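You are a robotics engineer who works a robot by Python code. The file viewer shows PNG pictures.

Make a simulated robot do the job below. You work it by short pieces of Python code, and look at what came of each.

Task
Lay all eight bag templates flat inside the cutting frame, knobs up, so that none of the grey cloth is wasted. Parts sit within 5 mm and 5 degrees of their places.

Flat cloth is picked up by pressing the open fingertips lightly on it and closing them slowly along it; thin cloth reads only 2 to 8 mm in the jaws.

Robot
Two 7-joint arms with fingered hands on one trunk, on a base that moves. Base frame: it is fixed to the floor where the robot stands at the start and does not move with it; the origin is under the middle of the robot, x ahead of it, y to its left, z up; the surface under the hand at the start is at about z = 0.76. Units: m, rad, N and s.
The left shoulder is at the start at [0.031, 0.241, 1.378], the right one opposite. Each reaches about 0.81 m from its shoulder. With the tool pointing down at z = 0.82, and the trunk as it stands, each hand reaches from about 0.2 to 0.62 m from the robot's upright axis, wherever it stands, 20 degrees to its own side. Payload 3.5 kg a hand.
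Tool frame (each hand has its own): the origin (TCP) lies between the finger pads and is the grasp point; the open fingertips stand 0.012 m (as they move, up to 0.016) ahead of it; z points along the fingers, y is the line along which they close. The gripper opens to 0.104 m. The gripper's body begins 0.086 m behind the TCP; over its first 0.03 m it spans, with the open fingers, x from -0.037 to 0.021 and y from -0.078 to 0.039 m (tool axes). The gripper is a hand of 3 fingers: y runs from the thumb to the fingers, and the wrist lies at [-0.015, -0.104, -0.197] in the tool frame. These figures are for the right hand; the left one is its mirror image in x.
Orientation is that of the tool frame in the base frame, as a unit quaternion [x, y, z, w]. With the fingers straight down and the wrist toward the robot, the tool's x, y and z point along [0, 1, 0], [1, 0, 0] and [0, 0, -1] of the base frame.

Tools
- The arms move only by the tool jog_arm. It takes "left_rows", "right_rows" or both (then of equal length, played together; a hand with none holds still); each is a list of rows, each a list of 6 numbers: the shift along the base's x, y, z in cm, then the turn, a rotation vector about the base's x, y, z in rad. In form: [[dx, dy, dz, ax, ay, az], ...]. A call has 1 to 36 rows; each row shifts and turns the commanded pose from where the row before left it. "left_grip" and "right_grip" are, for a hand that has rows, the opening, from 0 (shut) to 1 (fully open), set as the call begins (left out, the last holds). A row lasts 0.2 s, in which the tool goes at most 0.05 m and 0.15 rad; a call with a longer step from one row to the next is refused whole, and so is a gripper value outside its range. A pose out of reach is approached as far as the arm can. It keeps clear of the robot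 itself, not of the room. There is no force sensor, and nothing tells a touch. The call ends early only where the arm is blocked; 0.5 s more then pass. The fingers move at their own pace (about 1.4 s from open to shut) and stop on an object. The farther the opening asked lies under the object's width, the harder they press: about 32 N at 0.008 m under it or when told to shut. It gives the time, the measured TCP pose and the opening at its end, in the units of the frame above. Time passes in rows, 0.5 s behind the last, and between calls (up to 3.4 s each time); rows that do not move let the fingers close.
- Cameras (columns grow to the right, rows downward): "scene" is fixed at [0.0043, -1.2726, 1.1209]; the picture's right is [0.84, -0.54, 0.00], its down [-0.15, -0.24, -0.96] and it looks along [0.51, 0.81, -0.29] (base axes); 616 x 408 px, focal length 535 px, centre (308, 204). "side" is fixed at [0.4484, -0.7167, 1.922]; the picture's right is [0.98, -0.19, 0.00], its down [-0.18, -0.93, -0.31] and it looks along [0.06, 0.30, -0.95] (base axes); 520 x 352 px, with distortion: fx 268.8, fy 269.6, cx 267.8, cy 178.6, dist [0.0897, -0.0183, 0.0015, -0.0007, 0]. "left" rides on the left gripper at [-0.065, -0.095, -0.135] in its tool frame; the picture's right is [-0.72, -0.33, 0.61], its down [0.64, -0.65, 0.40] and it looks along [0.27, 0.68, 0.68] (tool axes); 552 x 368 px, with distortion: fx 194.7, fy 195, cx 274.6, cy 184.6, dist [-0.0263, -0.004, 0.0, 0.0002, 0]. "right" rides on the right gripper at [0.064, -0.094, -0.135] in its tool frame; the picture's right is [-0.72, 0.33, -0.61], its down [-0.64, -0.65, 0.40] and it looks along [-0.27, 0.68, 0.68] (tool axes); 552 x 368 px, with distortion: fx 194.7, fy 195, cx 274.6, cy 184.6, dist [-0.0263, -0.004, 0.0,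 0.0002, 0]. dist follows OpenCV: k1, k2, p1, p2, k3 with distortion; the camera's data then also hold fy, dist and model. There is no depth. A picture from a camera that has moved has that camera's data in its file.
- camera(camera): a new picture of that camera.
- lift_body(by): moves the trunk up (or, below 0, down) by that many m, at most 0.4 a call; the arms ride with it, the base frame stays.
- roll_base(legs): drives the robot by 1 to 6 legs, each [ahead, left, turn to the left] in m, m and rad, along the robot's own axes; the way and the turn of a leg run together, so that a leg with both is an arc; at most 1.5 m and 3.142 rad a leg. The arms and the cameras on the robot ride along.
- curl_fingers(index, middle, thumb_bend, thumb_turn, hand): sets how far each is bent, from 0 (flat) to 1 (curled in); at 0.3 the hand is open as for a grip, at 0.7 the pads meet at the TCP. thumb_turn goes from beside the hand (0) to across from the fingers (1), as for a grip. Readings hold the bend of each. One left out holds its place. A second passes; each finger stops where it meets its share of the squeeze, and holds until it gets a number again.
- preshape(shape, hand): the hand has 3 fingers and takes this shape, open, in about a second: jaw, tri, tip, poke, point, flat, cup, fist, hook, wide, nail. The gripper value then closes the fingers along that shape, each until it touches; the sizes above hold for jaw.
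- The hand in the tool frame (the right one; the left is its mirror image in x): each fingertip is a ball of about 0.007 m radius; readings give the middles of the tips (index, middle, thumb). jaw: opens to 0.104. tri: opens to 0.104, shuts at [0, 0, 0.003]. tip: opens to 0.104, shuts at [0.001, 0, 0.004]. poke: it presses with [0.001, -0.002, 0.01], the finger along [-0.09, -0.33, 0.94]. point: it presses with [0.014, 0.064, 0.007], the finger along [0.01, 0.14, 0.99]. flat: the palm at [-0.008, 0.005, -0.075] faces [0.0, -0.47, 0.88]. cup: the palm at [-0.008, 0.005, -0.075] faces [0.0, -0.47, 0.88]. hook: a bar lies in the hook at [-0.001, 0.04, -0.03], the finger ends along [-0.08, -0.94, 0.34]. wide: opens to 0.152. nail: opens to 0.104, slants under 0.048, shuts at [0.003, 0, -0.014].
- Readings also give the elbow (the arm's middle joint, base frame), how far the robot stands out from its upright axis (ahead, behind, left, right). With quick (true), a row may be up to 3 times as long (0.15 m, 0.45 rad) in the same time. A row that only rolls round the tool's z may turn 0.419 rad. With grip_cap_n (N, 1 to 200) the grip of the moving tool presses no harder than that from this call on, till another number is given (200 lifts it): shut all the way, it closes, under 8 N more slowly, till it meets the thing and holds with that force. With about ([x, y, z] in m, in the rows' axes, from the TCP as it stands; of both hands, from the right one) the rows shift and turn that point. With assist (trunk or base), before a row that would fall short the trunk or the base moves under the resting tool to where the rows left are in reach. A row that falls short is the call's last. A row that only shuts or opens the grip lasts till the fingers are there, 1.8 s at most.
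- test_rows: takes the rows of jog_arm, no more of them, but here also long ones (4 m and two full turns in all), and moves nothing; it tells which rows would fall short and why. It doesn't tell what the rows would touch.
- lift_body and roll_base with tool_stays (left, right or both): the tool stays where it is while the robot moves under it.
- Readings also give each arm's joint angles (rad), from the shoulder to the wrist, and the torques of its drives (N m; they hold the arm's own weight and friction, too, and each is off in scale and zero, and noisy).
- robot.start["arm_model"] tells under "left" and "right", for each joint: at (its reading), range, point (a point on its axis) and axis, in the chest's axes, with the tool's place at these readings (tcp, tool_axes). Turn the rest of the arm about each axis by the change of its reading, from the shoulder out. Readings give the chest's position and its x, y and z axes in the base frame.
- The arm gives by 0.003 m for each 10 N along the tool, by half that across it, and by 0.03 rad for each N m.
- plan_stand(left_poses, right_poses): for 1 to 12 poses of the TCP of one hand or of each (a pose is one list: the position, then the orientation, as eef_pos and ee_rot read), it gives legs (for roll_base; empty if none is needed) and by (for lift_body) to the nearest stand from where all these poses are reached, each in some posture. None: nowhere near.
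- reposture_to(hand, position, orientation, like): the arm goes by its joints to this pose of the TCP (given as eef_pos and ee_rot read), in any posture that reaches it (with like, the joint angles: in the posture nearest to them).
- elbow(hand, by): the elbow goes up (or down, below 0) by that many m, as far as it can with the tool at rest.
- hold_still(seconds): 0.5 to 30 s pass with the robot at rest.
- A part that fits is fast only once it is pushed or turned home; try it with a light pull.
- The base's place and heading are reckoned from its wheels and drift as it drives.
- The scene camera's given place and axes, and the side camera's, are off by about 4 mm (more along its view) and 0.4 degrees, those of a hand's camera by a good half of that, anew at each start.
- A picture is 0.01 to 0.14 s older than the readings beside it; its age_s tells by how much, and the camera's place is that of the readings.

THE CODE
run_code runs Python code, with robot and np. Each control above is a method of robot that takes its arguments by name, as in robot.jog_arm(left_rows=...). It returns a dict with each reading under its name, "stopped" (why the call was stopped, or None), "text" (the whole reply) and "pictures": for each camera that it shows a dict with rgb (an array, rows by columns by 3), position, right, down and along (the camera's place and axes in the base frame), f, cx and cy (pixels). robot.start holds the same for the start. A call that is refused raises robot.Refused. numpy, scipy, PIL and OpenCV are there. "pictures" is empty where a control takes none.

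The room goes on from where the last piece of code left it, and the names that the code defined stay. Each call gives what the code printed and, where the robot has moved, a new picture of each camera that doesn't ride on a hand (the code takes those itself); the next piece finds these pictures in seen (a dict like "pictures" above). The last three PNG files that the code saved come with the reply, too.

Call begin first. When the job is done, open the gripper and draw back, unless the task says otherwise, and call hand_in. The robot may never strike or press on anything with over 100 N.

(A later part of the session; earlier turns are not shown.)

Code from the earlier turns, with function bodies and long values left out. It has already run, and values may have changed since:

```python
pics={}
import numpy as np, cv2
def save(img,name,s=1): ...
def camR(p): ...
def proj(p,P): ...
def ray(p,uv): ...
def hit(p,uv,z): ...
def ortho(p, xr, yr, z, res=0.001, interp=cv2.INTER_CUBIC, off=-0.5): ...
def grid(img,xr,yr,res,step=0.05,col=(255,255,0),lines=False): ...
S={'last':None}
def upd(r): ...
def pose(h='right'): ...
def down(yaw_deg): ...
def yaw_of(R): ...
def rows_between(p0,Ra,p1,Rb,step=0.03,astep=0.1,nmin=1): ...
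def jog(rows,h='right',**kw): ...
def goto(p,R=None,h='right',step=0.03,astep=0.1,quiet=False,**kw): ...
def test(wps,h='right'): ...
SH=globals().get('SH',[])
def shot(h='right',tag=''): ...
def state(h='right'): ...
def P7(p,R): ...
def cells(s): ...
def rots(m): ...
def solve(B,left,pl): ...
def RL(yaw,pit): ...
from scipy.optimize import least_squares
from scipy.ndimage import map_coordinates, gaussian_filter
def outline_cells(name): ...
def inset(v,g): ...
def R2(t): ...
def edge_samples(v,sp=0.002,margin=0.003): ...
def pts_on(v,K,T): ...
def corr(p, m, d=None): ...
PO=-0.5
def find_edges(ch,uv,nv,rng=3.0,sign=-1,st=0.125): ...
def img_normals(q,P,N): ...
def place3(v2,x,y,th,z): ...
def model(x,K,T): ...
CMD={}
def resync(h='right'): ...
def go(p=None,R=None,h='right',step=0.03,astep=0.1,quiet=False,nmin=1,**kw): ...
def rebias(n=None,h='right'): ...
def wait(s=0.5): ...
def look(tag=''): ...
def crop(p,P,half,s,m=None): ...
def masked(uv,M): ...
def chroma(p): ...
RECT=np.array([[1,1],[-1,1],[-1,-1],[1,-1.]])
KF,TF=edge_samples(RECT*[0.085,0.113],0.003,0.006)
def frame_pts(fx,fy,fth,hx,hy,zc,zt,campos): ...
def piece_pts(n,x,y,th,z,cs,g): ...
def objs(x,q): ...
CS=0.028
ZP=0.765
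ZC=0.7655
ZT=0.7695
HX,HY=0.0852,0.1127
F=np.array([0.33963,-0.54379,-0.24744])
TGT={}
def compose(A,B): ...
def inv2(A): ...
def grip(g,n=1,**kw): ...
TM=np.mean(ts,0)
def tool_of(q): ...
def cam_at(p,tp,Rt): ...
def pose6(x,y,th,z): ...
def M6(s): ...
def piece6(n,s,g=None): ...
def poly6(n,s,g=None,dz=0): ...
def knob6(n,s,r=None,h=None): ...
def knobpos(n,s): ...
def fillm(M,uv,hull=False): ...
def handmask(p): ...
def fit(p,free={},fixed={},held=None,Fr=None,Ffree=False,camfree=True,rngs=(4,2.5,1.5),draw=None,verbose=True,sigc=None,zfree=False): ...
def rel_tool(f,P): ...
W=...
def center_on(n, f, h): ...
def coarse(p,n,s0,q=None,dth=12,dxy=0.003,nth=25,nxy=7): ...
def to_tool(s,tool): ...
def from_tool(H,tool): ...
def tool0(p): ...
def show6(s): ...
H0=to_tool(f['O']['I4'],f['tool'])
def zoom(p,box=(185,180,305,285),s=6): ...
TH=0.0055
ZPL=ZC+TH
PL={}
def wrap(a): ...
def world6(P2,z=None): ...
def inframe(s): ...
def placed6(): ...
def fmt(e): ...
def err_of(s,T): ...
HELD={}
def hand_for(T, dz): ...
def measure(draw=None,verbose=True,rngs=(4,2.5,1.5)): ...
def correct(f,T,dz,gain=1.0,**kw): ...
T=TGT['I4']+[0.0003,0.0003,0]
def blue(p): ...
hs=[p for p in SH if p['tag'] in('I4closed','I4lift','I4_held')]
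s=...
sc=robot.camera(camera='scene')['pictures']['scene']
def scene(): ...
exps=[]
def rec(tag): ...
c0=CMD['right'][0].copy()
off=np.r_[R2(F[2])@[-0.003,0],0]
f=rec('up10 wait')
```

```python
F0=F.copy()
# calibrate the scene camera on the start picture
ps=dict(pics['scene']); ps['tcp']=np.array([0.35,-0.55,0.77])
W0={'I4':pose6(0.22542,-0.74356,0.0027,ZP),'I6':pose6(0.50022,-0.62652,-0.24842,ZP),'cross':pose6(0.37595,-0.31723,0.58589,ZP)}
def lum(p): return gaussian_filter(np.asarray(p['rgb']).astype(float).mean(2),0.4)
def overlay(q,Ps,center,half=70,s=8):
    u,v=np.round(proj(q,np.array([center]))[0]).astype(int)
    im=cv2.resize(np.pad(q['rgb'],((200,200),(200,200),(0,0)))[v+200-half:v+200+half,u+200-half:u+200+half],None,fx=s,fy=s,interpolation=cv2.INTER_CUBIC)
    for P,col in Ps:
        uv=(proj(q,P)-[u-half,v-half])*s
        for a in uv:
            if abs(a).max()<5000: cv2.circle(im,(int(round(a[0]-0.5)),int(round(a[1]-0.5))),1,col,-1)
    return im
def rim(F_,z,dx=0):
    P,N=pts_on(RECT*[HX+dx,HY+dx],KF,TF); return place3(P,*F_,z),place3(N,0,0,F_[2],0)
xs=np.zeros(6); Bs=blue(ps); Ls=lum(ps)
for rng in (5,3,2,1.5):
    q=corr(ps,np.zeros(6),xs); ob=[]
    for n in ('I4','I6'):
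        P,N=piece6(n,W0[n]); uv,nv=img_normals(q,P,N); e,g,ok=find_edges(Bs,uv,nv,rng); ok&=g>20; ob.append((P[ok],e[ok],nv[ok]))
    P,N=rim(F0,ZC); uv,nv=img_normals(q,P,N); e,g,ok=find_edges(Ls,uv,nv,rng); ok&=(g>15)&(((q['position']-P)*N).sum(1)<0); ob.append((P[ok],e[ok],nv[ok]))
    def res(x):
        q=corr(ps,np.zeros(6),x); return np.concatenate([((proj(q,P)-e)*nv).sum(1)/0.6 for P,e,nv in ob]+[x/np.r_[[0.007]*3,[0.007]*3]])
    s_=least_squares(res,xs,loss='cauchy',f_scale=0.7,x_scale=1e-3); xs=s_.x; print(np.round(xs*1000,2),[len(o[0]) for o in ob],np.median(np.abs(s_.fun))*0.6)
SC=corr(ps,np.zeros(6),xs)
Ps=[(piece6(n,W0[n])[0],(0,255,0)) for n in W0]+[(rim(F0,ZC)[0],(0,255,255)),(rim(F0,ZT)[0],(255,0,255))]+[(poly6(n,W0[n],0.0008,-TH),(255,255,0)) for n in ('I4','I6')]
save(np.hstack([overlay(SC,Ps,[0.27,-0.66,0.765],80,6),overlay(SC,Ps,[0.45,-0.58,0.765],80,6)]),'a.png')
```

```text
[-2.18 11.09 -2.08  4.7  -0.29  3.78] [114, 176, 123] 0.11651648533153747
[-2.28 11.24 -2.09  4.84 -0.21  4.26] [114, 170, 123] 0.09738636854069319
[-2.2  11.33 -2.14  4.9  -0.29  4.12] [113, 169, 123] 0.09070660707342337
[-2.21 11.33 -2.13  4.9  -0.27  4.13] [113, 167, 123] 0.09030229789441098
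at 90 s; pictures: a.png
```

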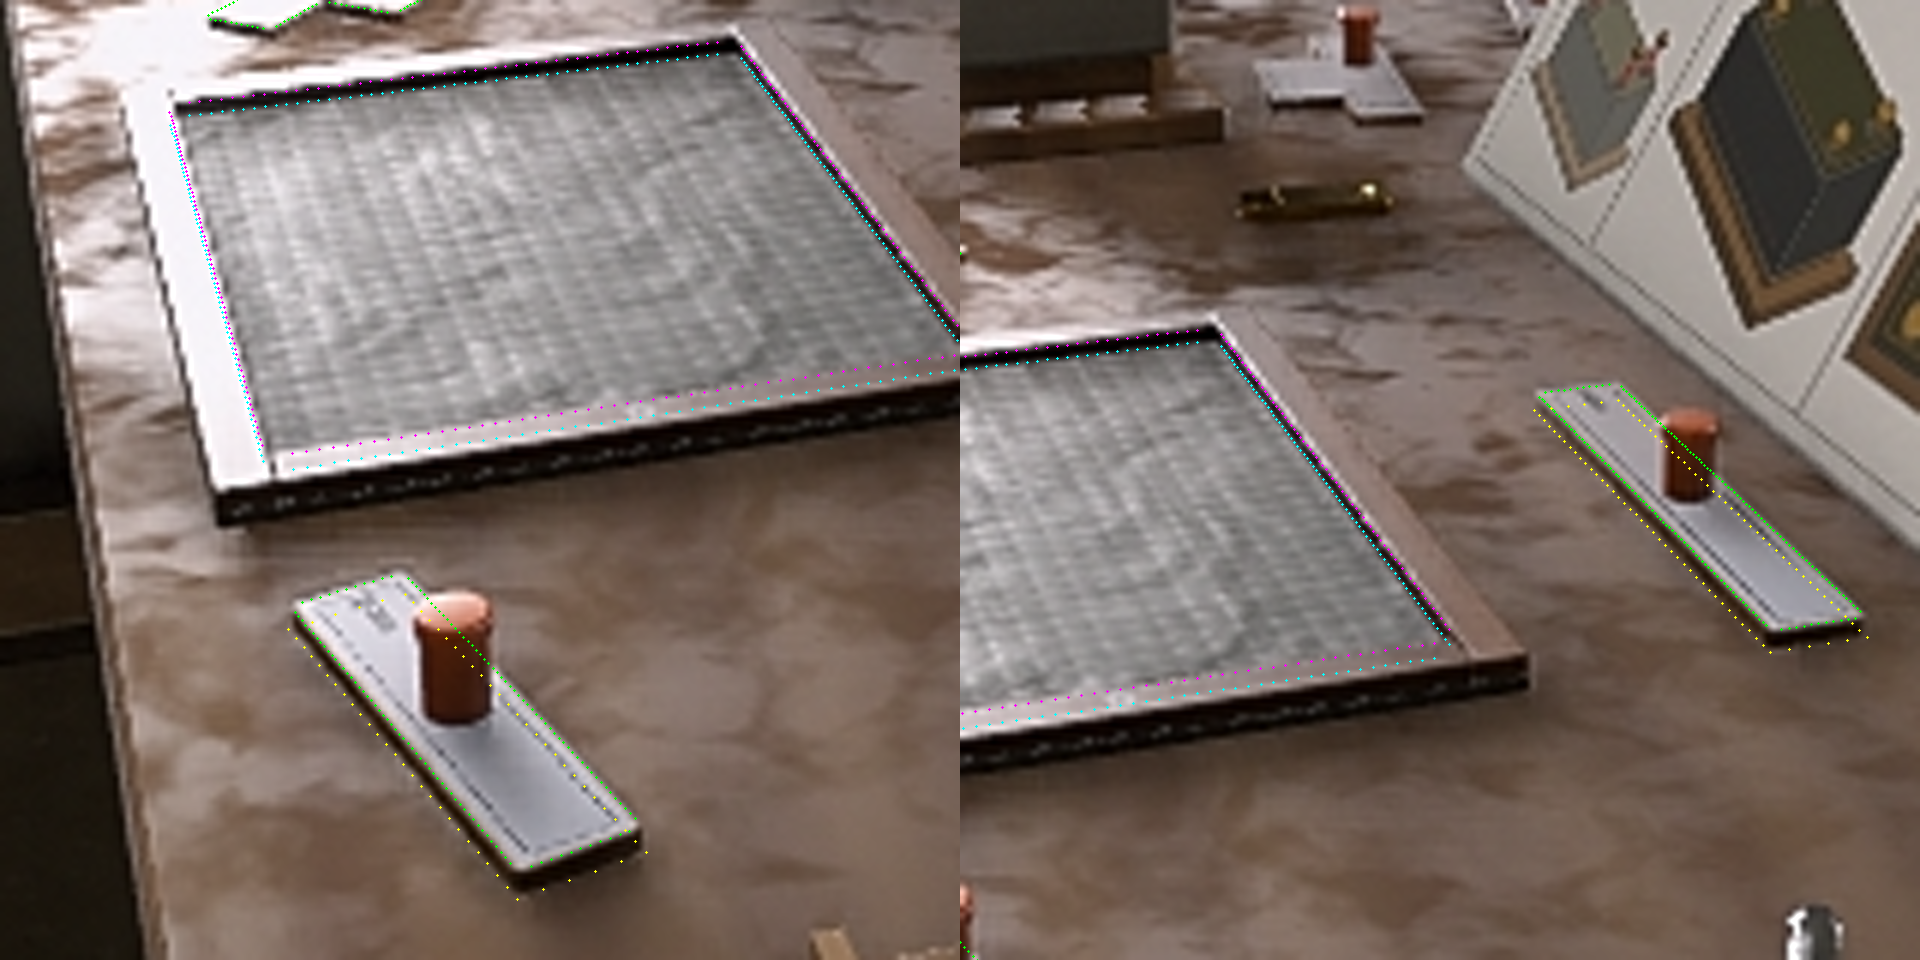

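```python
TH=0.0042; ZPL=ZC+TH
lib8 = r'''
def to_true(P):
    A=compose(F0,inv2(F)); P=np.array(P,float); P[...,:2]=P[...,:2]@R2(A[2]).T+A[:2]; return P
def dir_true(N):
    A=compose(F0,inv2(F)); N=np.array(N,float); N[...,:2]=N[...,:2]@R2(A[2]).T; return N
def scene_mask(p,tool):
    tp,Rt=tool; M=np.zeros((408,616),np.uint8); tips=np.array(p['tips'])
    sph=np.array([[i,j,k] for i in(-1,0,1) for j in(-1,0,1) for k in(-1,0,1) if (i,j,k)!=(0,0,0)],float); sph/=np.linalg.norm(sph,axis=1,keepdims=True)
    def cap(a,ra,b,rb): fillm(M,proj(SC,to_true(tp+Rt.apply(np.r_[a+sph*ra,b+sph*rb]))),True)
    for k in (0,1):
        t=tips[k]; j1=t+[0,0.022,-0.010]; j2=t+[0,0.034,-0.028]
        cap(t,0.010,j1,0.012); cap(j1,0.012,j2,0.013); cap(j2,0.013,np.array([t[0],0.035,-0.09]),0.016)
    t=tips[2]; j=t+[0,-0.014,-0.024]; cap(t,0.011,j,0.014); cap(j,0.014,np.array([0,-0.04,-0.09]),0.022)
    return M
def fit2(p,n,s0,H0=None,useF=True,rngs=(3,2,1.5),draw=None,verbose=True,hs=(0.01,0.01,0.0015,0.06,0.06,0.2),fixed=None):
    """held piece in the hand camera and the scene camera together"""
    fixed=placed6() if fixed is None else fixed
    f=fit(p,fixed=fixed,held=(n,s0),Fr=F if useF else None,rngs=rngs,verbose=False)
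    q=f['q']; s=f['O'][n].copy(); s_pr=np.array(s0,float); sg=np.array(hs)
    sc=p['sc']; Bs=blue(sc); M=scene_mask(p,f['tool']); hm=handmask(p)
    for m,o in list(fixed.items())+[(n,s)]: fillm(M,proj(SC,to_true(knob6(m,o,0.0095,0.025))),True); fillm(hm,proj(q,knob6(m,o,0.0095,0.025)),True)
    def maskd(uv,M): return M[np.clip(np.round(uv[:,1]).astype(int),0,M.shape[0]-1),np.clip(np.round(uv[:,0]).astype(int),0,M.shape[1]-1)]>0
    for rng in (5,3.5,2.5,1.5,1.25):
        P,N=piece6(n,s)
        uv,nv=img_normals(q,P,N); e1,g,ok1=find_edges(p['ch'][0],uv,nv,min(rng,2)); ok1&=~maskd(uv,hm)&(g>15); n1=nv
        uv,nv=img_normals(SC,to_true(P),dir_true(N)); e2,g,ok2=find_edges(Bs,uv,nv,rng); n2=nv
        facing=((SC['position']-to_true(P))*dir_true(N)).sum(1)>0
        ok2&=~maskd(uv,M)&np.where(facing,g>30,(g>25)&(rng<2))
        def res(s,split=False):
            P,_=piece6(n,s); r1=((proj(q,P)-e1)*n1).sum(1)[ok1]/0.8; r2=((proj(SC,to_true(P))-e2)*n2).sum(1)[ok2]/0.8
            return (r1,r2) if split else np.r_[r1,r2]
        for _ in range(6):
            r=res(s); J=np.stack([(res(s+np.eye(6)[k]*1e-6)-r)/1e-6 for k in range(6)],1); w=1/(1+(r/(0.5*max(1,rng/1.5)))**2)
            A=J.T@(J*w[:,None])+np.diag(1/sg**2); s=s-np.linalg.solve(A,J.T@(w*r)+(s-s_pr)/sg**2)
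    r1,r2=res(s,True); f['O'][n]=s; f['sd2']=np.sqrt(np.diag(np.linalg.inv(A)))
    if verbose: print(' fit2 d',np.round(f['x'][:3]*1000,1),f['n'],'hand %d/%.2f scene %d/%.2f'%(len(r1),0.8*np.median(np.abs(r1)),len(r2),0.8*np.median(np.abs(r2)) if len(r2) else -1),'sd z %.1f tilt'%(f['sd2'][2]*1000),np.round(np.degrees(f['sd2'][3:5]),2))
    P,_=piece6(n,s); q2=dict(SC); q2['rgb']=sc['rgb']
    ex=[(piece6(m,o)[0],(0,160,255)) for m,o in fixed.items()]+[(frame_pts(*F,HX,HY,ZC,ZT,q['position'])[0],(0,255,255))]
    f['im']=np.hstack([overlay(q,ex+[(P[ok1],(0,200,0)),(P[~ok1],(255,0,255))],s[:3],100,4),overlay(q2,[(to_true(P[ok2]),(0,200,0)),(to_true(P[~ok2]),(255,0,255))],to_true(s[:3]),50,8)])
    if draw: save(f['im'],draw)
    return f
def report(f,n):
    s=f['O'][n]; tl=np.degrees(R2(-F[2])@s[3:5])
    print('  %s err'%n,fmt(err_of(s,TGT[n])),'seat %.1f'%((s[2]-ZPL)*1000),'tilt(frame axes)',np.round(tl,2),'yaw in hand %.2f'%(np.degrees(s[5])-yaw_of(f['tool'][1])),'knob in tool',np.round(rel_tool(f,knobpos(n,s))*1000,1))
'''
open('lib8.py','w').write(lib8); exec(lib8)
ims=[]
for p in exps:
    s=coarse(p,'I4',from_tool(H0,tool0(p)),dth=6,nth=13,dxy=0.002,nxy=3)
    f=fit2(p,'I4',s); report(f,'I4'); ims.append(f['im'])
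save(np.vstack([ims[0],ims[3]]),'a.png')
```

```text
fit2 d [0.1 1.7 0. ] {'I4': 53, 'F': 67} hand 53/0.20 scene 82/0.21 sd z 0.4 tilt [0.64 1.39]
  I4 err (0.52, -2.67 mm, -1.04 deg) seat 2.2 tilt(frame axes) [1.54 1.32] yaw in hand 55.52 knob in tool [-2.2  2.  16. ]
 fit2 d [ 0.5  0.5 -0.1] {'I4': 53, 'F': 69} hand 53/0.27 scene 78/0.13 sd z 0.4 tilt [0.65 1.37]
  I4 err (-1.76, -1.38 mm, -1.20 deg) seat 4.9 tilt(frame axes) [2.12 0.51] yaw in hand 55.30 knob in tool [-2.4  1.8 16.4]
 fit2 d [ 1.2  1.  -0.3] {'I4': 54, 'F': 85} hand 53/0.21 scene 74/0.17 sd z 0.5 tilt [0.71 1.59]
  I4 err (-1.92, -3.00 mm, -2.65 deg) seat 11.9 tilt(frame axes) [-0.87  0.56] yaw in hand 53.88 knob in tool [-2.1  2.3 16.3]
 fit2 d [ 1.2  0.9 -0.3] {'I4': 53, 'F': 85} hand 53/0.20 scene 67/0.19 sd z 0.5 tilt [0.76 1.62]
  I4 err (-2.06, -3.34 mm, -2.92 deg) seat 11.7 tilt(frame axes) [-0.31  1.7 ] yaw in hand 53.62 knob in tool [-2.3  2.5 16.4]
at 90 s; pictures: a.png
```

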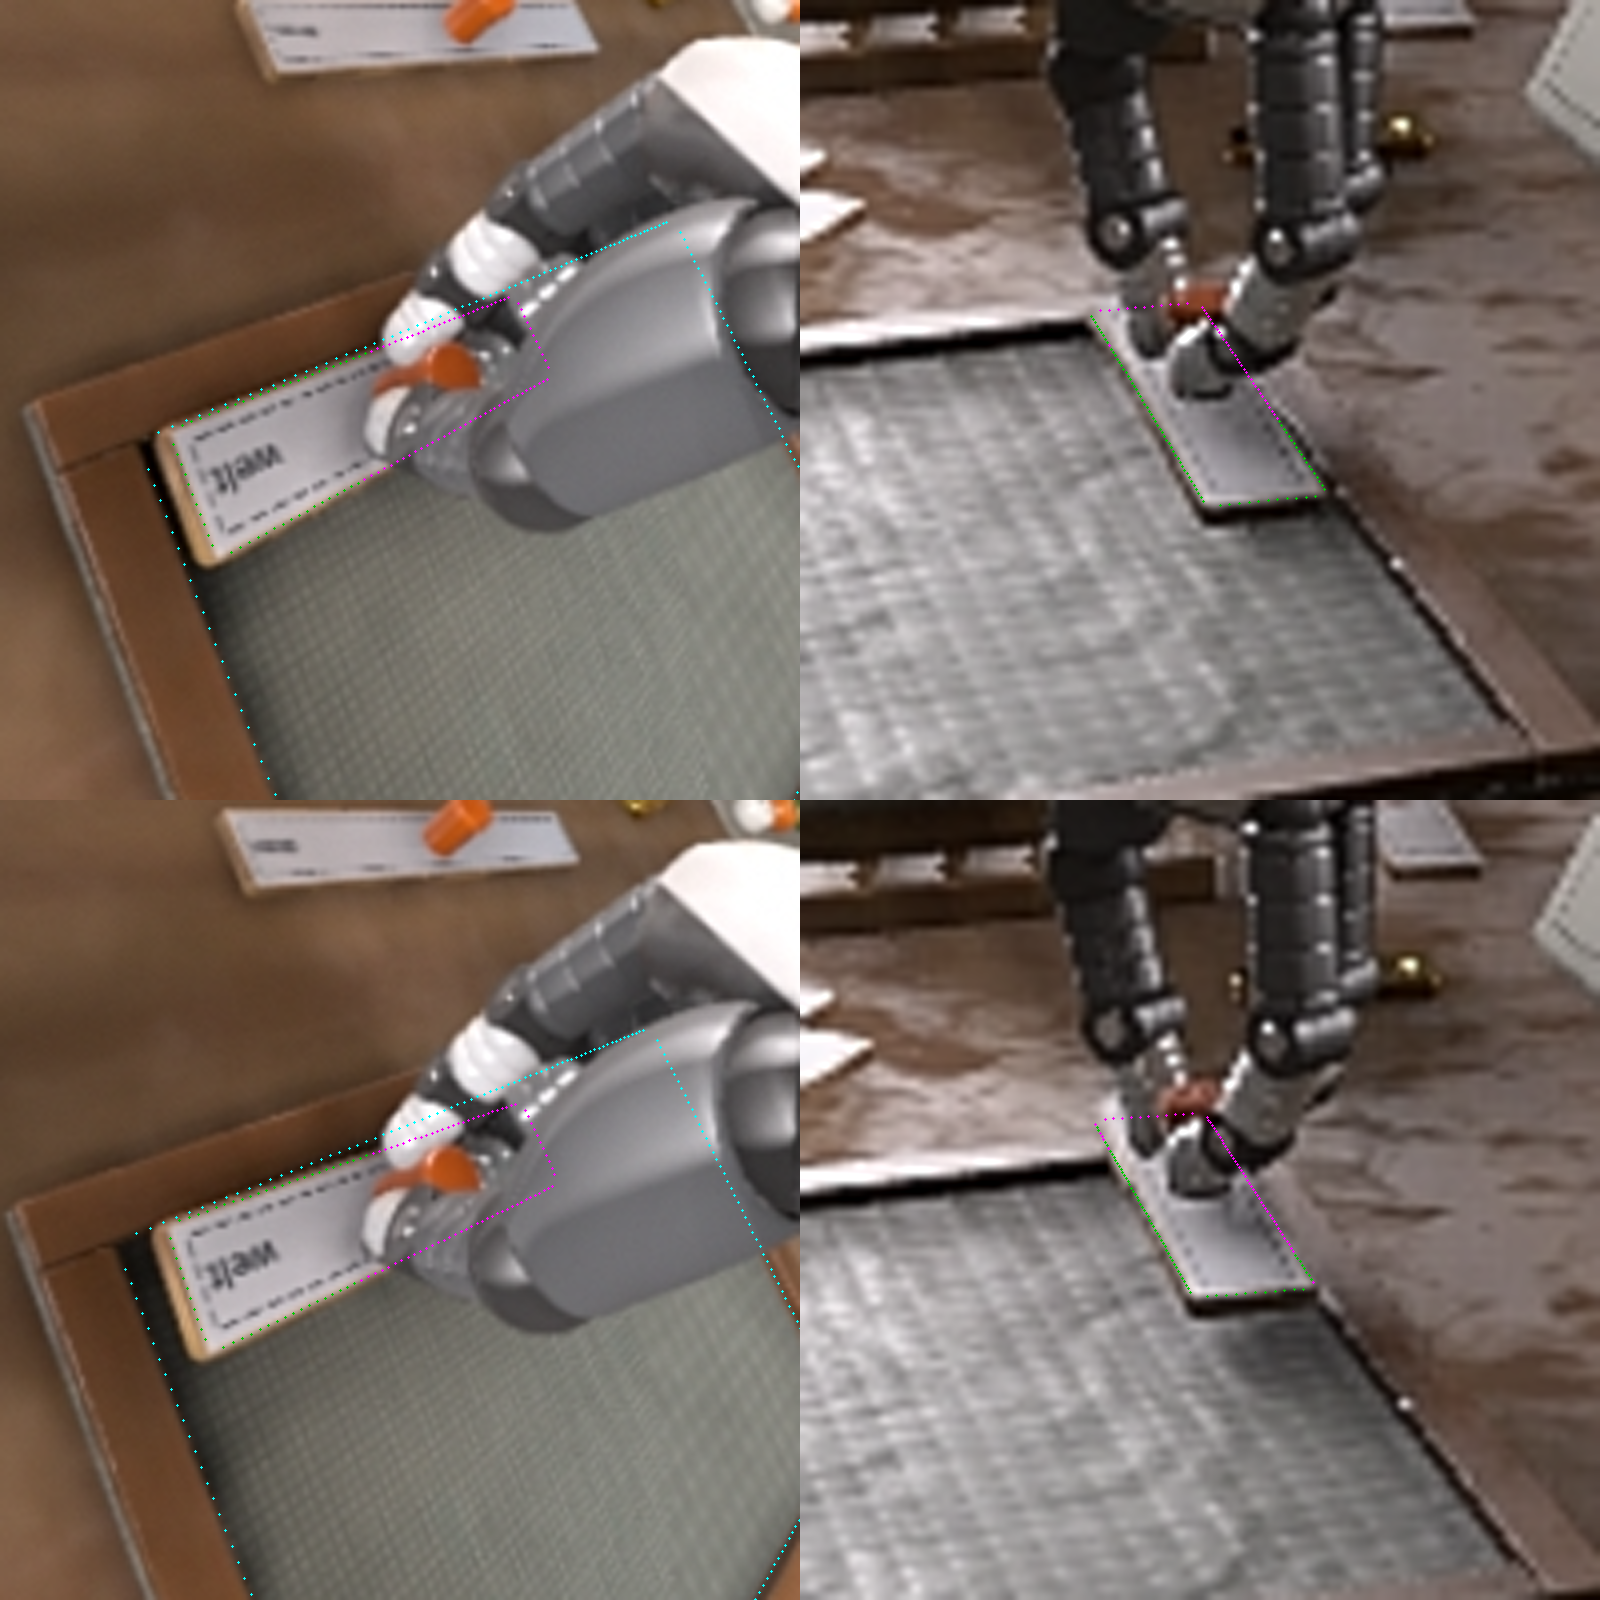

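```python
def rec2(tag,draw=None):
    n=HELD['n']; p=look(tag); p['sc']=scene(); exps.append(p)
    s=coarse(p,n,from_tool(HELD['H0'],tool0(p)),dth=6,nth=13,dxy=0.002,nxy=3)
    f=fit2(p,n,s,verbose=False,draw=draw); print(tag,'cmd z %.4f tool z %.4f'%(CMD['right'][0][2],f['tool'][0][2]),end=''); report(f,n); HELD['f']=f; return f
HELD['H0']=H0
c1=CMD['right'][0]+np.r_[R2(F[2])@[-0.012,-0.012],0]
for z in (0.812,0.805,0.812,0.798,0.795,0.793,0.791,0.789,0.787,0.785):
    go([c1[0],c1[1],z],quiet=True,step=0.008); f=rec2('z')
save(f['im'],'a.png')
```

```text
z cmd z 0.8120 tool z 0.8116  I4 err (-13.96, -14.95 mm, -3.22 deg) seat 25.3 tilt(frame axes) [0.06 2.83] yaw in hand 53.23 knob in tool [-2.6  2.3 16.7]
z cmd z 0.8050 tool z 0.8056  I4 err (-13.66, -14.76 mm, -2.84 deg) seat 19.2 tilt(frame axes) [ 0.09 -0.45] yaw in hand 53.60 knob in tool [-2.4  2.4 16.6]
z cmd z 0.8120 tool z 0.8123  I4 err (-13.92, -14.78 mm, -3.39 deg) seat 26.0 tilt(frame axes) [0.45 2.88] yaw in hand 53.08 knob in tool [-2.5  2.1 16.6]
z cmd z 0.7980 tool z 0.7978  I4 err (-13.87, -15.19 mm, -3.05 deg) seat 11.3 tilt(frame axes) [-0.45  2.27] yaw in hand 53.40 knob in tool [-2.7  2.6 16.9]
z cmd z 0.7950 tool z 0.7947  I4 err (-13.81, -15.11 mm, -2.98 deg) seat 8.4 tilt(frame axes) [-0.33  1.63] yaw in hand 53.50 knob in tool [-2.5  2.5 16.6]
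z cmd z 0.7930 tool z 0.7930  I4 err (-13.84, -14.93 mm, -2.97 deg) seat 6.6 tilt(frame axes) [-0.04  1.69] yaw in hand 53.48 knob in tool [-2.5  2.5 16.7]
z cmd z 0.7910 tool z 0.7913  I4 err (-13.77, -14.79 mm, -2.99 deg) seat 5.3 tilt(frame axes) [0.3  1.48] yaw in hand 53.55 knob in tool [-2.3  2.3 16.3]
z cmd z 0.7890 tool z 0.7892  I4 err (-13.73, -14.57 mm, -2.86 deg) seat 3.3 tilt(frame axes) [0.52 0.95] yaw in hand 53.61 knob in tool [-2.1  2.2 16.2]
z cmd z 0.7870 tool z 0.7870  I4 err (-13.76, -14.59 mm, -3.00 deg) seat 1.2 tilt(frame axes) [0.39 1.45] yaw in hand 53.57 knob in tool [-2.1  2.2 16. ]
z cmd z 0.7850 tool z 0.7854  I4 err (-13.91, -14.56 mm, -3.00 deg) seat -0.4 tilt(frame axes) [-0.31  1.08] yaw in hand 53.52 knob in tool [-2.2  2.1 16. ]
at 101 s; pictures: scene, side, a.png
```

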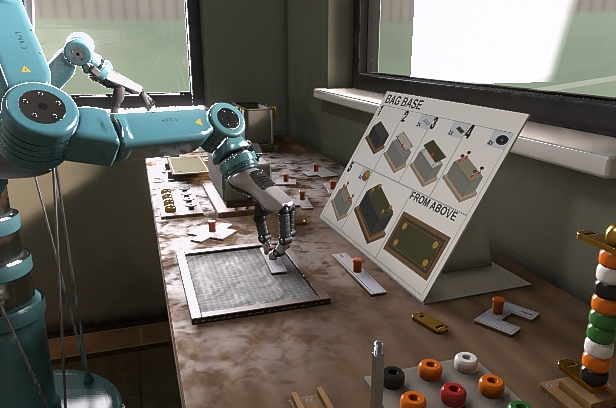

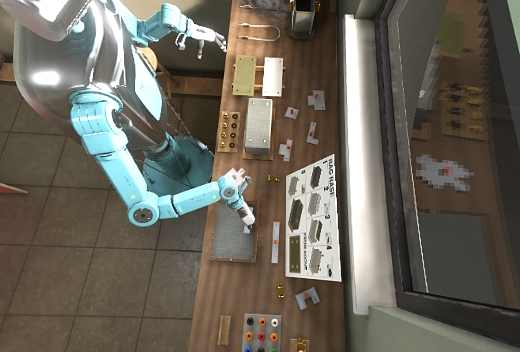

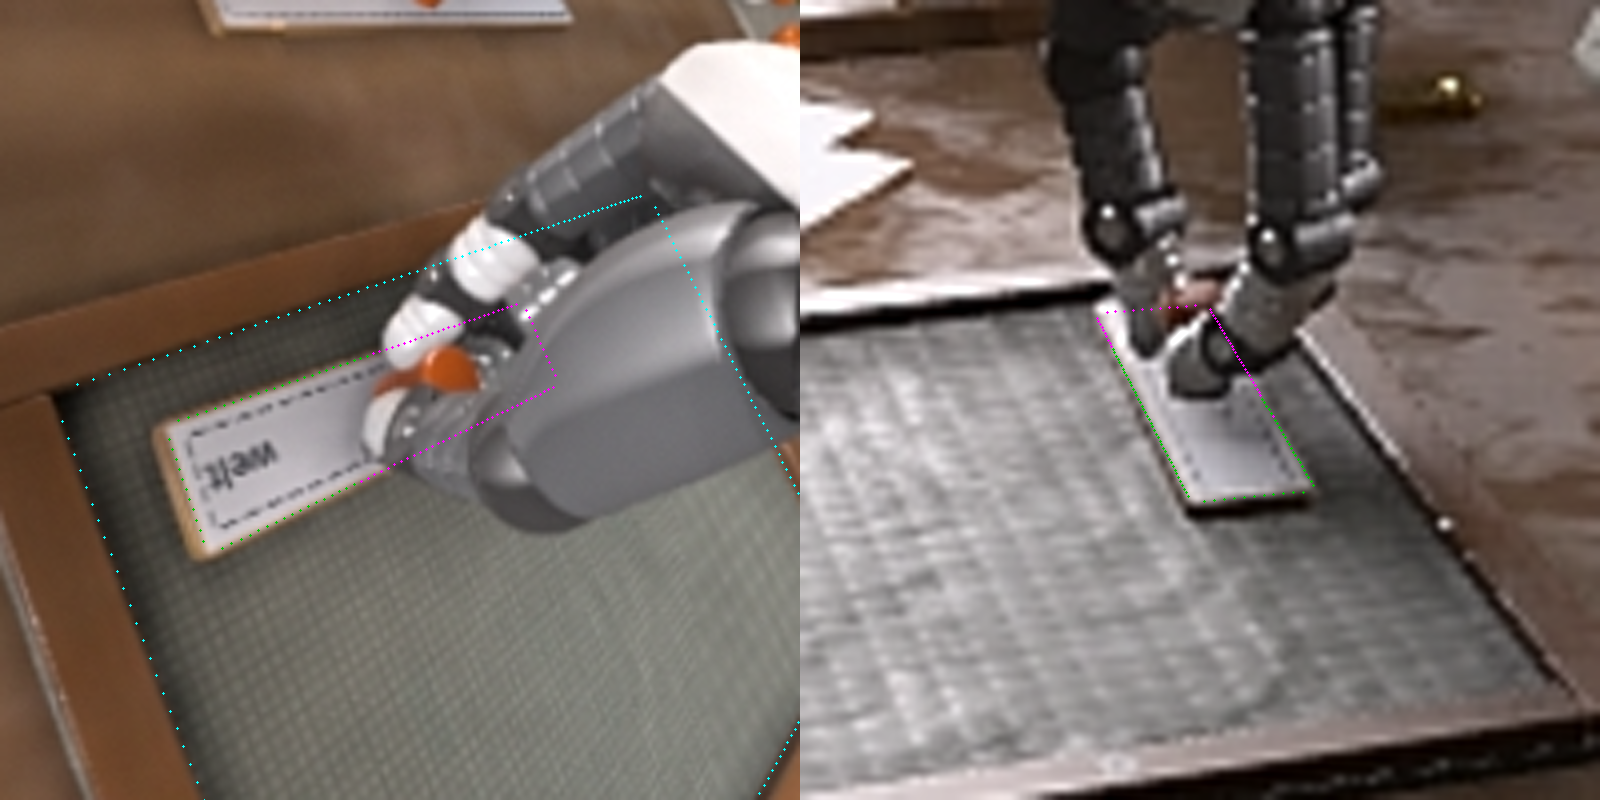

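```python
T=TGT['I4']+[0.0003,0.0003,0]
correct(f,T+[-0.003,-0.003,0],0.0015,step=0.005); f=rec2('a')
correct(f,T,0.0012,step=0.003); f=rec2('b')
correct(f,T,-0.0003,step=0.003); f=rec2('c',draw='a.png')
```

```text
a cmd z 0.7869 tool z 0.7862  I4 err (-2.46, -2.20 mm, 0.01 deg) seat 0.6 tilt(frame axes) [ 0.51 -0.87] yaw in hand 53.63 knob in tool [-2.   2.  15.9]
b cmd z 0.7874 tool z 0.7876  I4 err (0.53, -0.08 mm, -0.48 deg) seat 1.8 tilt(frame axes) [0.68 0.86] yaw in hand 53.15 knob in tool [-2.2  1.9 16.1]
c cmd z 0.7853 tool z 0.7847  I4 err (0.19, 0.70 mm, 0.29 deg) seat -0.6 tilt(frame axes) [-0.16 -0.45] yaw in hand 53.44 knob in tool [-1.8  2.1 15.7]
at 105 s; pictures: scene, side, a.png
```

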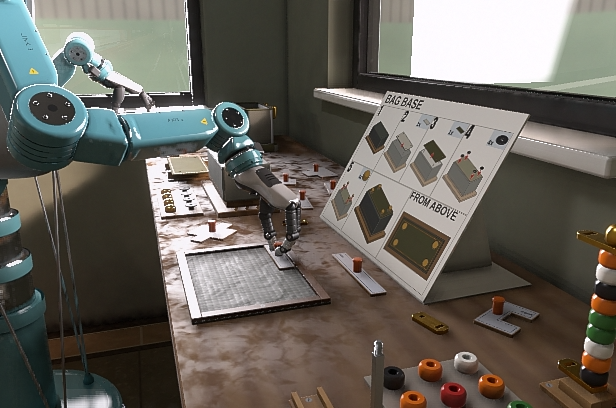

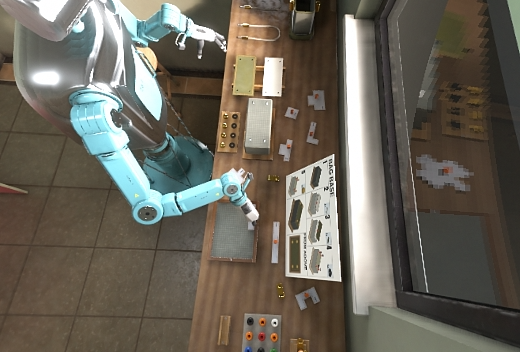

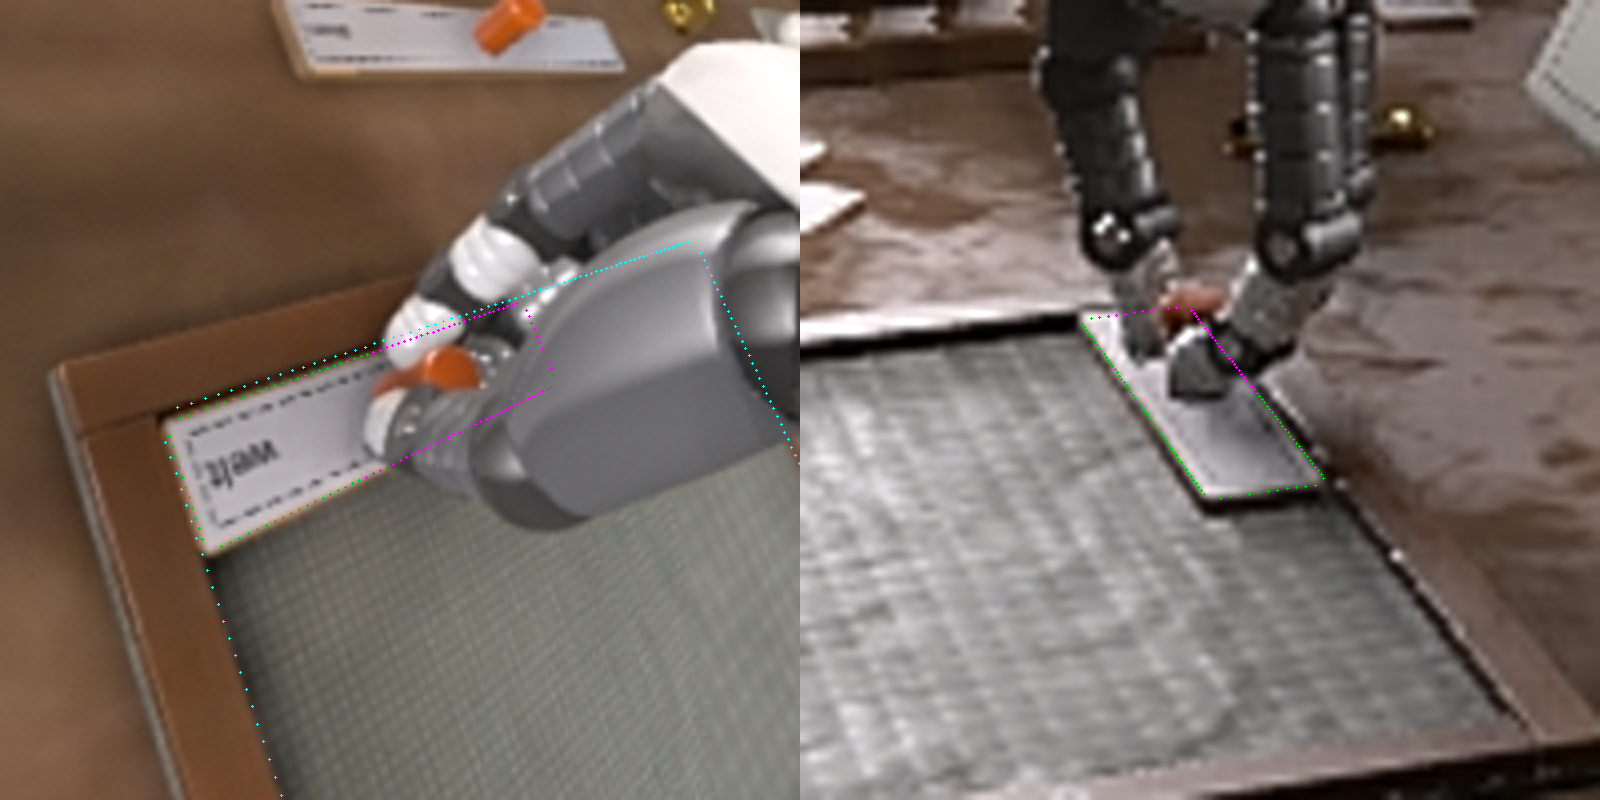

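```python
grip(0.35)
p1=look('rel')
go(CMD['right'][0]+[0,0,0.04],step=0.01,quiet=True)
def survey(n,views_,draw='a.png'):
    out=[]; ims=[]
    for pos,y in views_:
        if pos is not None: go(pos,down(y),quiet=True,step=0.025)
        p=look('survey'); fx={m:s for m,s in placed6().items() if m!=n}
        f=fit(p,free={n:world6(PL.get(n,TGT[n]))},fixed=fx,Fr=F,rngs=(4,2.5,1.5)); print('  ',n,fmt(err_of(f['O'][n],TGT[n]))); out.append(inframe(f['O'][n]))
        ims.append(frame_view(f['q']))
    m=TGT[n]+np.mean([np.r_[o[:2]-TGT[n][:2],wrap(o[2]-TGT[n][2])] for o in out],0); PL[n]=m
    save(np.hstack(ims),draw); return m
def frame_view(q,res=0.0003,z=None,lines=True):
    xs=np.arange(0.105,-0.105,-res); ys=np.arange(0.135,-0.135,-res); X,Y=np.meshgrid(xs,ys,indexing='ij')
    w=np.stack([X,Y],-1)@R2(F[2]).T+F[:2]; uv=proj(q,np.concatenate([w,np.full(X.shape+(1,),ZPL if z is None else z)],-1)).astype(np.float32)+PO
    im=cv2.remap(np.ascontiguousarray(q['rgb']),uv[...,0],uv[...,1],cv2.INTER_CUBIC)
    if lines:
        for i in range(7):
            for j in range(9): cv2.circle(im,(int(round((0.135-(4-j)*CS)/res)),int(round((0.105-(3-i)*CS)/res))),2,(0,255,0),-1)
    return im
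def above(xf,yf,yaw,z=0.87):
    # TCP place that puts the camera over frame point (xf,yf)
    w=compose(F,np.array([xf,yf,0])); R=down(yaw); c=R.apply(TM); return np.r_[w[:2]-c[:2],z],yaw
survey('I4',[above(0.03,0.04,-60,0.86),above(0.02,0.03,-15,0.88)])
```

```text
grip 0.0351 [[0.0061, 0.0253, 0.0049], [-0.0114, 0.0253, 0.0028], [0.0005, -0.0263, 0.0037]] [0.56, 0.56, 0.57, 1.0]
 fit d mm [-0.8 -1.   0.1] deg [-0.05 -0.01  0.02] {'I4': (95, 0.09), 'F': (81, 0.15)}
   I4 (0.38, 1.63 mm, -0.18 deg)
 fit d mm [0.  0.4 0.6] deg [ 0.06 -0.    0.  ] {'I4': (119, 0.12), 'F': (67, 0.07)}
   I4 (0.30, 0.73 mm, 0.05 deg)
at 113 s; pictures: scene, side, a.png
```

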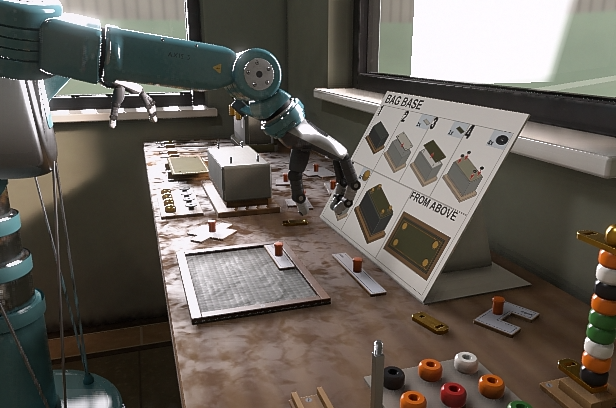

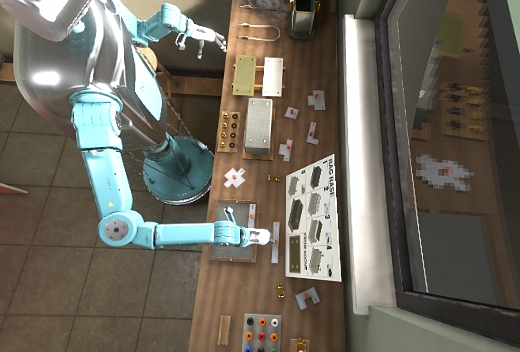

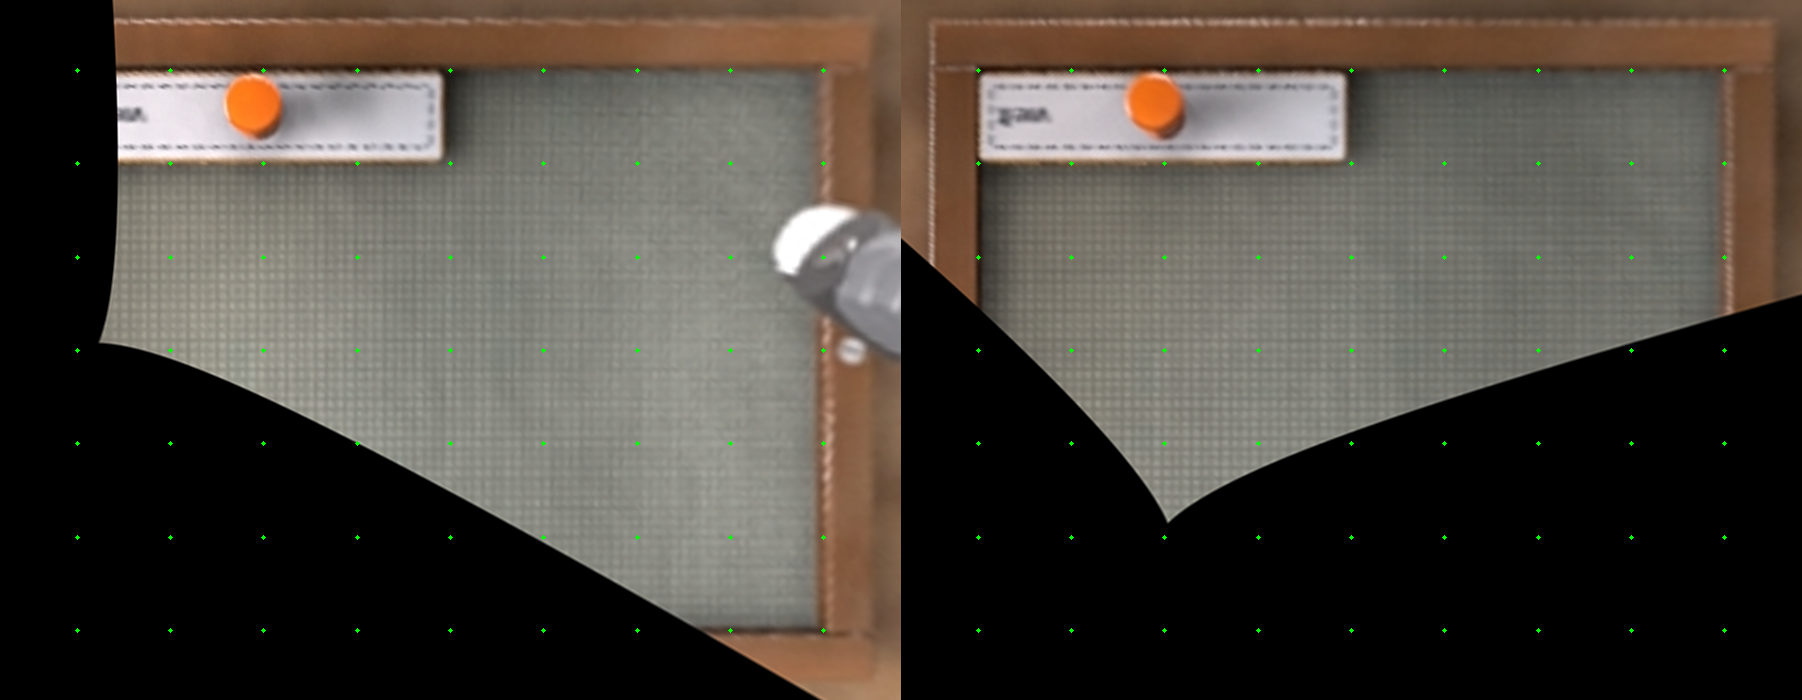

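```python
def tri(pa,ua,pb,ub):
    A=np.zeros((3,3)); b=np.zeros(3)
    for p,u in ((pa,ua),(pb,ub)):
        d=ray(p,u)[0]; M=np.eye(3)-np.outer(d,d); A+=M; b+=M@np.asarray(p['position'])
    return np.linalg.solve(A,b)
def fcoord(P): return np.r_[compose(inv2(F0),np.r_[P[:2],0])[:2],P[2]]
for nm,ua,ub in [('TL',(387,91.5),(334,154)),('TR',(530,114),(341,281)),('BR',(424,303),(286,276)),('BL',(320,217),(286.5,175.5)),('stud',(230.5,157),(250.5,139)),('beadtop',(612,232),(300,351))]:
    P=tri(SC,ua,pics['side'],ub); print(nm,np.round(P,3),np.round(fcoord(P),3))
w=world6(TGT['I6'])
for y in (-45,-60,-75,-90,-105):
    print(y,test([(np.r_[W['I6'][:2],0.83],down(y)),(np.r_[W['I6'][:2],0.78],down(y)),(np.r_[W['I6'][:2],0.83],down(y)),(np.r_[w[:2],0.83],down(y)),(np.r_[w[:2],0.784],down(y))]).split('\n')[0])
state()
```

```text
TL [ 0.754 -0.387  1.026] [0.363 0.254 1.026]
TR [ 0.661 -0.798  1.026] [ 0.374 -0.168  1.026]
BR [ 0.513 -0.766  0.765] [ 0.223 -0.172  0.765]
BL [ 0.607 -0.353  0.767] [0.212 0.25  0.767]
stud [ 0.474 -0.202  0.886] [0.046 0.364 0.886]
beadtop [ 0.51  -0.99   0.937] [ 0.274 -0.391  0.937]
-45 every row is in reach
-60 every row is in reach
-75 every row is in reach
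-90 every row is in reach
-105 right hand would fall short: row 3 (row 3: the arm is stretched; short by 0.015 m and 0.0 rad; another posture of the arm reaches the last pose; with assist the robot looks for a place from which the rows are in reach)
right_eef_pos [0.4378, -0.6081, 0.8795]
right_ee_rot [0.793, 0.609, -0.002, 0.001]
right_grip_width 0.0354
right_fingertips [[0.0061, 0.0253, 0.0049], [-0.0114, 0.0253, 0.0028], [0.0005, -0.0263, 0.0037]]
right_joint angles [-0.108, 1.258, 0.094, 1.447, 1.176, -0.766, 0.162]
right_elbow [0.067, -0.5261, 1.1339]
robot x, y, heading [-0.005, -0.0009, -0.002]
chest position [0.0401, 0.0013, 1.2275]
trunk travel left (down, up) [-0.323, 0.431]
stands out [0.498, 0.24, 0.421, 0.646]
time 113.4
at 113 s; pictures: scene, side
```

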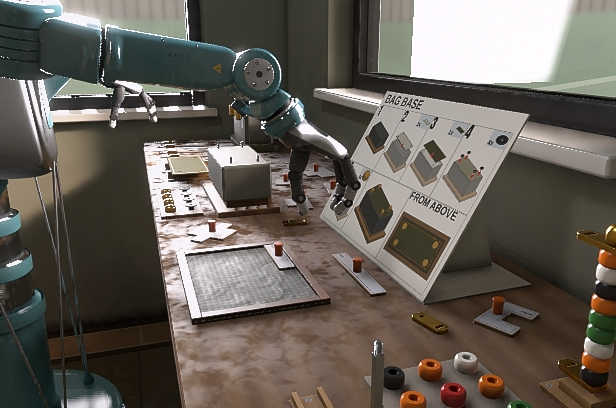

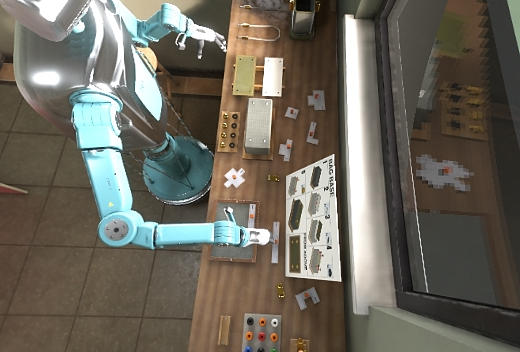

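```python
GX=np.array([-0.0022,0.002,0])
def hover(n,yaw,zs=(0.84,0.812),useF=True,draw='a.png',zp=None):
    R=down(yaw)
    for z in zs:
        go(np.r_[knobpos(n,W[n])[:2],z]-R.apply(GX),R,step=0.02 if z>0.82 else 0.01,quiet=True)
        p=look(n+'hover'); s=coarse(p,n,W[n],dth=4,nth=5,dxy=0.004,nxy=5)
        f=fit(p,free={n:s},fixed=placed6() if useF else {},Fr=F if useF else None,rngs=(3,2,1.5),draw=draw)
        e=f['O'][n]-W[n]; print('  moved',np.round(e[:2]*1000,1),'%.2f'%np.degrees(e[5]),'knob in tool',np.round(rel_tool(f,knobpos(n,f['O'][n]))*1000,1))
        assert f['n'][n]>35 and np.linalg.norm(e[:2])<0.008, 'piece not where expected'
        W[n]=f['O'][n]
    return f
def grasp(n,f,cap=200,h=0.016):
    go(CMD['right'][0]+center_on(n,f,h),step=0.008,quiet=True)
    p=look(n+'low'); f=fit(p,free={n:W[n]},rngs=(3,2,1.5)); d=center_on(n,f,h); print('  rest',np.round(d*1000,1))
    assert f['n'][n]>25 and np.linalg.norm(d)<0.004
    if np.linalg.norm(d[:2])>0.0012: go(CMD['right'][0]+[d[0],d[1],0],quiet=True)
    grip(0.0,grip_cap_n=cap)
    p=look(n+'closed'); s=coarse(p,n,f['O'][n]); f=fit(p,free={n:s},rngs=(2,1.5))
    print('  closed',show6(f['O'][n]),'turned %.1f'%np.degrees(f['O'][n][5]-W[n][5]),'yaw in hand %.2f'%(np.degrees(f['O'][n][5])-yaw_of(f['tool'][1])),np.round(rel_tool(f,knobpos(n,f['O'][n]))*1000,1))
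    HELD.update(n=n,H=to_tool(f['O'][n],f['tool'])); HELD['H0']=HELD['H']; HELD['pc']=p
    return f
def inhand(tag='',draw=None):
    n=HELD['n']; p=look(n+tag); s=coarse(p,n,from_tool(HELD['H0'],tool0(p)),dth=6,nth=13,dxy=0.002,nxy=3)
    f=fit(p,held=(n,s),rngs=(2.5,2,1.5),draw=draw); s=f['O'][n]
    print('  ',tag,'tilt',np.round(np.degrees(s[3:5]),2),'yaw in hand %.2f'%(np.degrees(s[5])-yaw_of(f['tool'][1])),np.round(rel_tool(f,knobpos(n,s))*1000,1),'width',S['last']['right_grip_width'])
    HELD['H']=to_tool(s,f['tool']); HELD['p']=p; return f
go([0.43,-0.61,0.88],down(-80),step=0.02)
f=hover('I6',-80)
f=grasp('I6',f)
go(CMD['right'][0]+[0,0,0.02],step=0.006,quiet=True); f=inhand('lift')
save(np.hstack([zoom(HELD['pc'],(150,160,320,310),5),zoom(HELD['p'],(150,160,320,310),5)]),'a.png')
```

```text
go [ 0.43 -0.61  0.88] yaw -80.0 err mm [-1.  -0.6 -1.4] deg [-0.12  0.1   0.1 ]
 fit d mm [ 0.8 -0.2 -0.7] deg [-0.01 -0.11 -0.08] {'I4': (17, 0.18), 'I6': (145, 0.09), 'F': (72, 0.1)}
  moved [0.7 1.3] -0.11 knob in tool [-2.5  0.4 75.5]
 fit d mm [-0.1  0.8 -0. ] deg [-0.   -0.03 -0.09] {'I4': (11, 0.14), 'I6': (115, 0.14), 'F': (88, 0.09)}
  moved [-0.6 -2.5] -0.09 knob in tool [-3.8  3.3 46. ]
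 fit d mm [ 0.  -0.   0.7] deg [0.02 0.   0.  ] {'I6': (72, 0.4)}
  rest [-0.7 -0.2 -0.5]
grip 0.0043 [[0.0041, 0.0052, 0.0027], [-0.0106, 0.0036, 0.0009], [0.0001, -0.0021, 0.0003]] [0.71, 0.72, 0.71, 1.0]
 fit d mm [ 0. -0. -0.] deg [ 0. -0.  0.] {'I6': (11, 0.37)}
  closed xyz [ 495.8 -623.2  765. ] tilt [0. 0.] yaw -6.52 turned 7.9 yaw in hand 73.49 [-6.  -1.7 15.8]
 fit d mm [ 0. -0.  0.] deg [0. 0. 0.] {'I6': (27, 0.46)}
   lift tilt [-0.06 -0.01] yaw in hand 78.15 [-8.9 -4.4 15.9] width 0.0
at 126 s; pictures: scene, side, a.png
```

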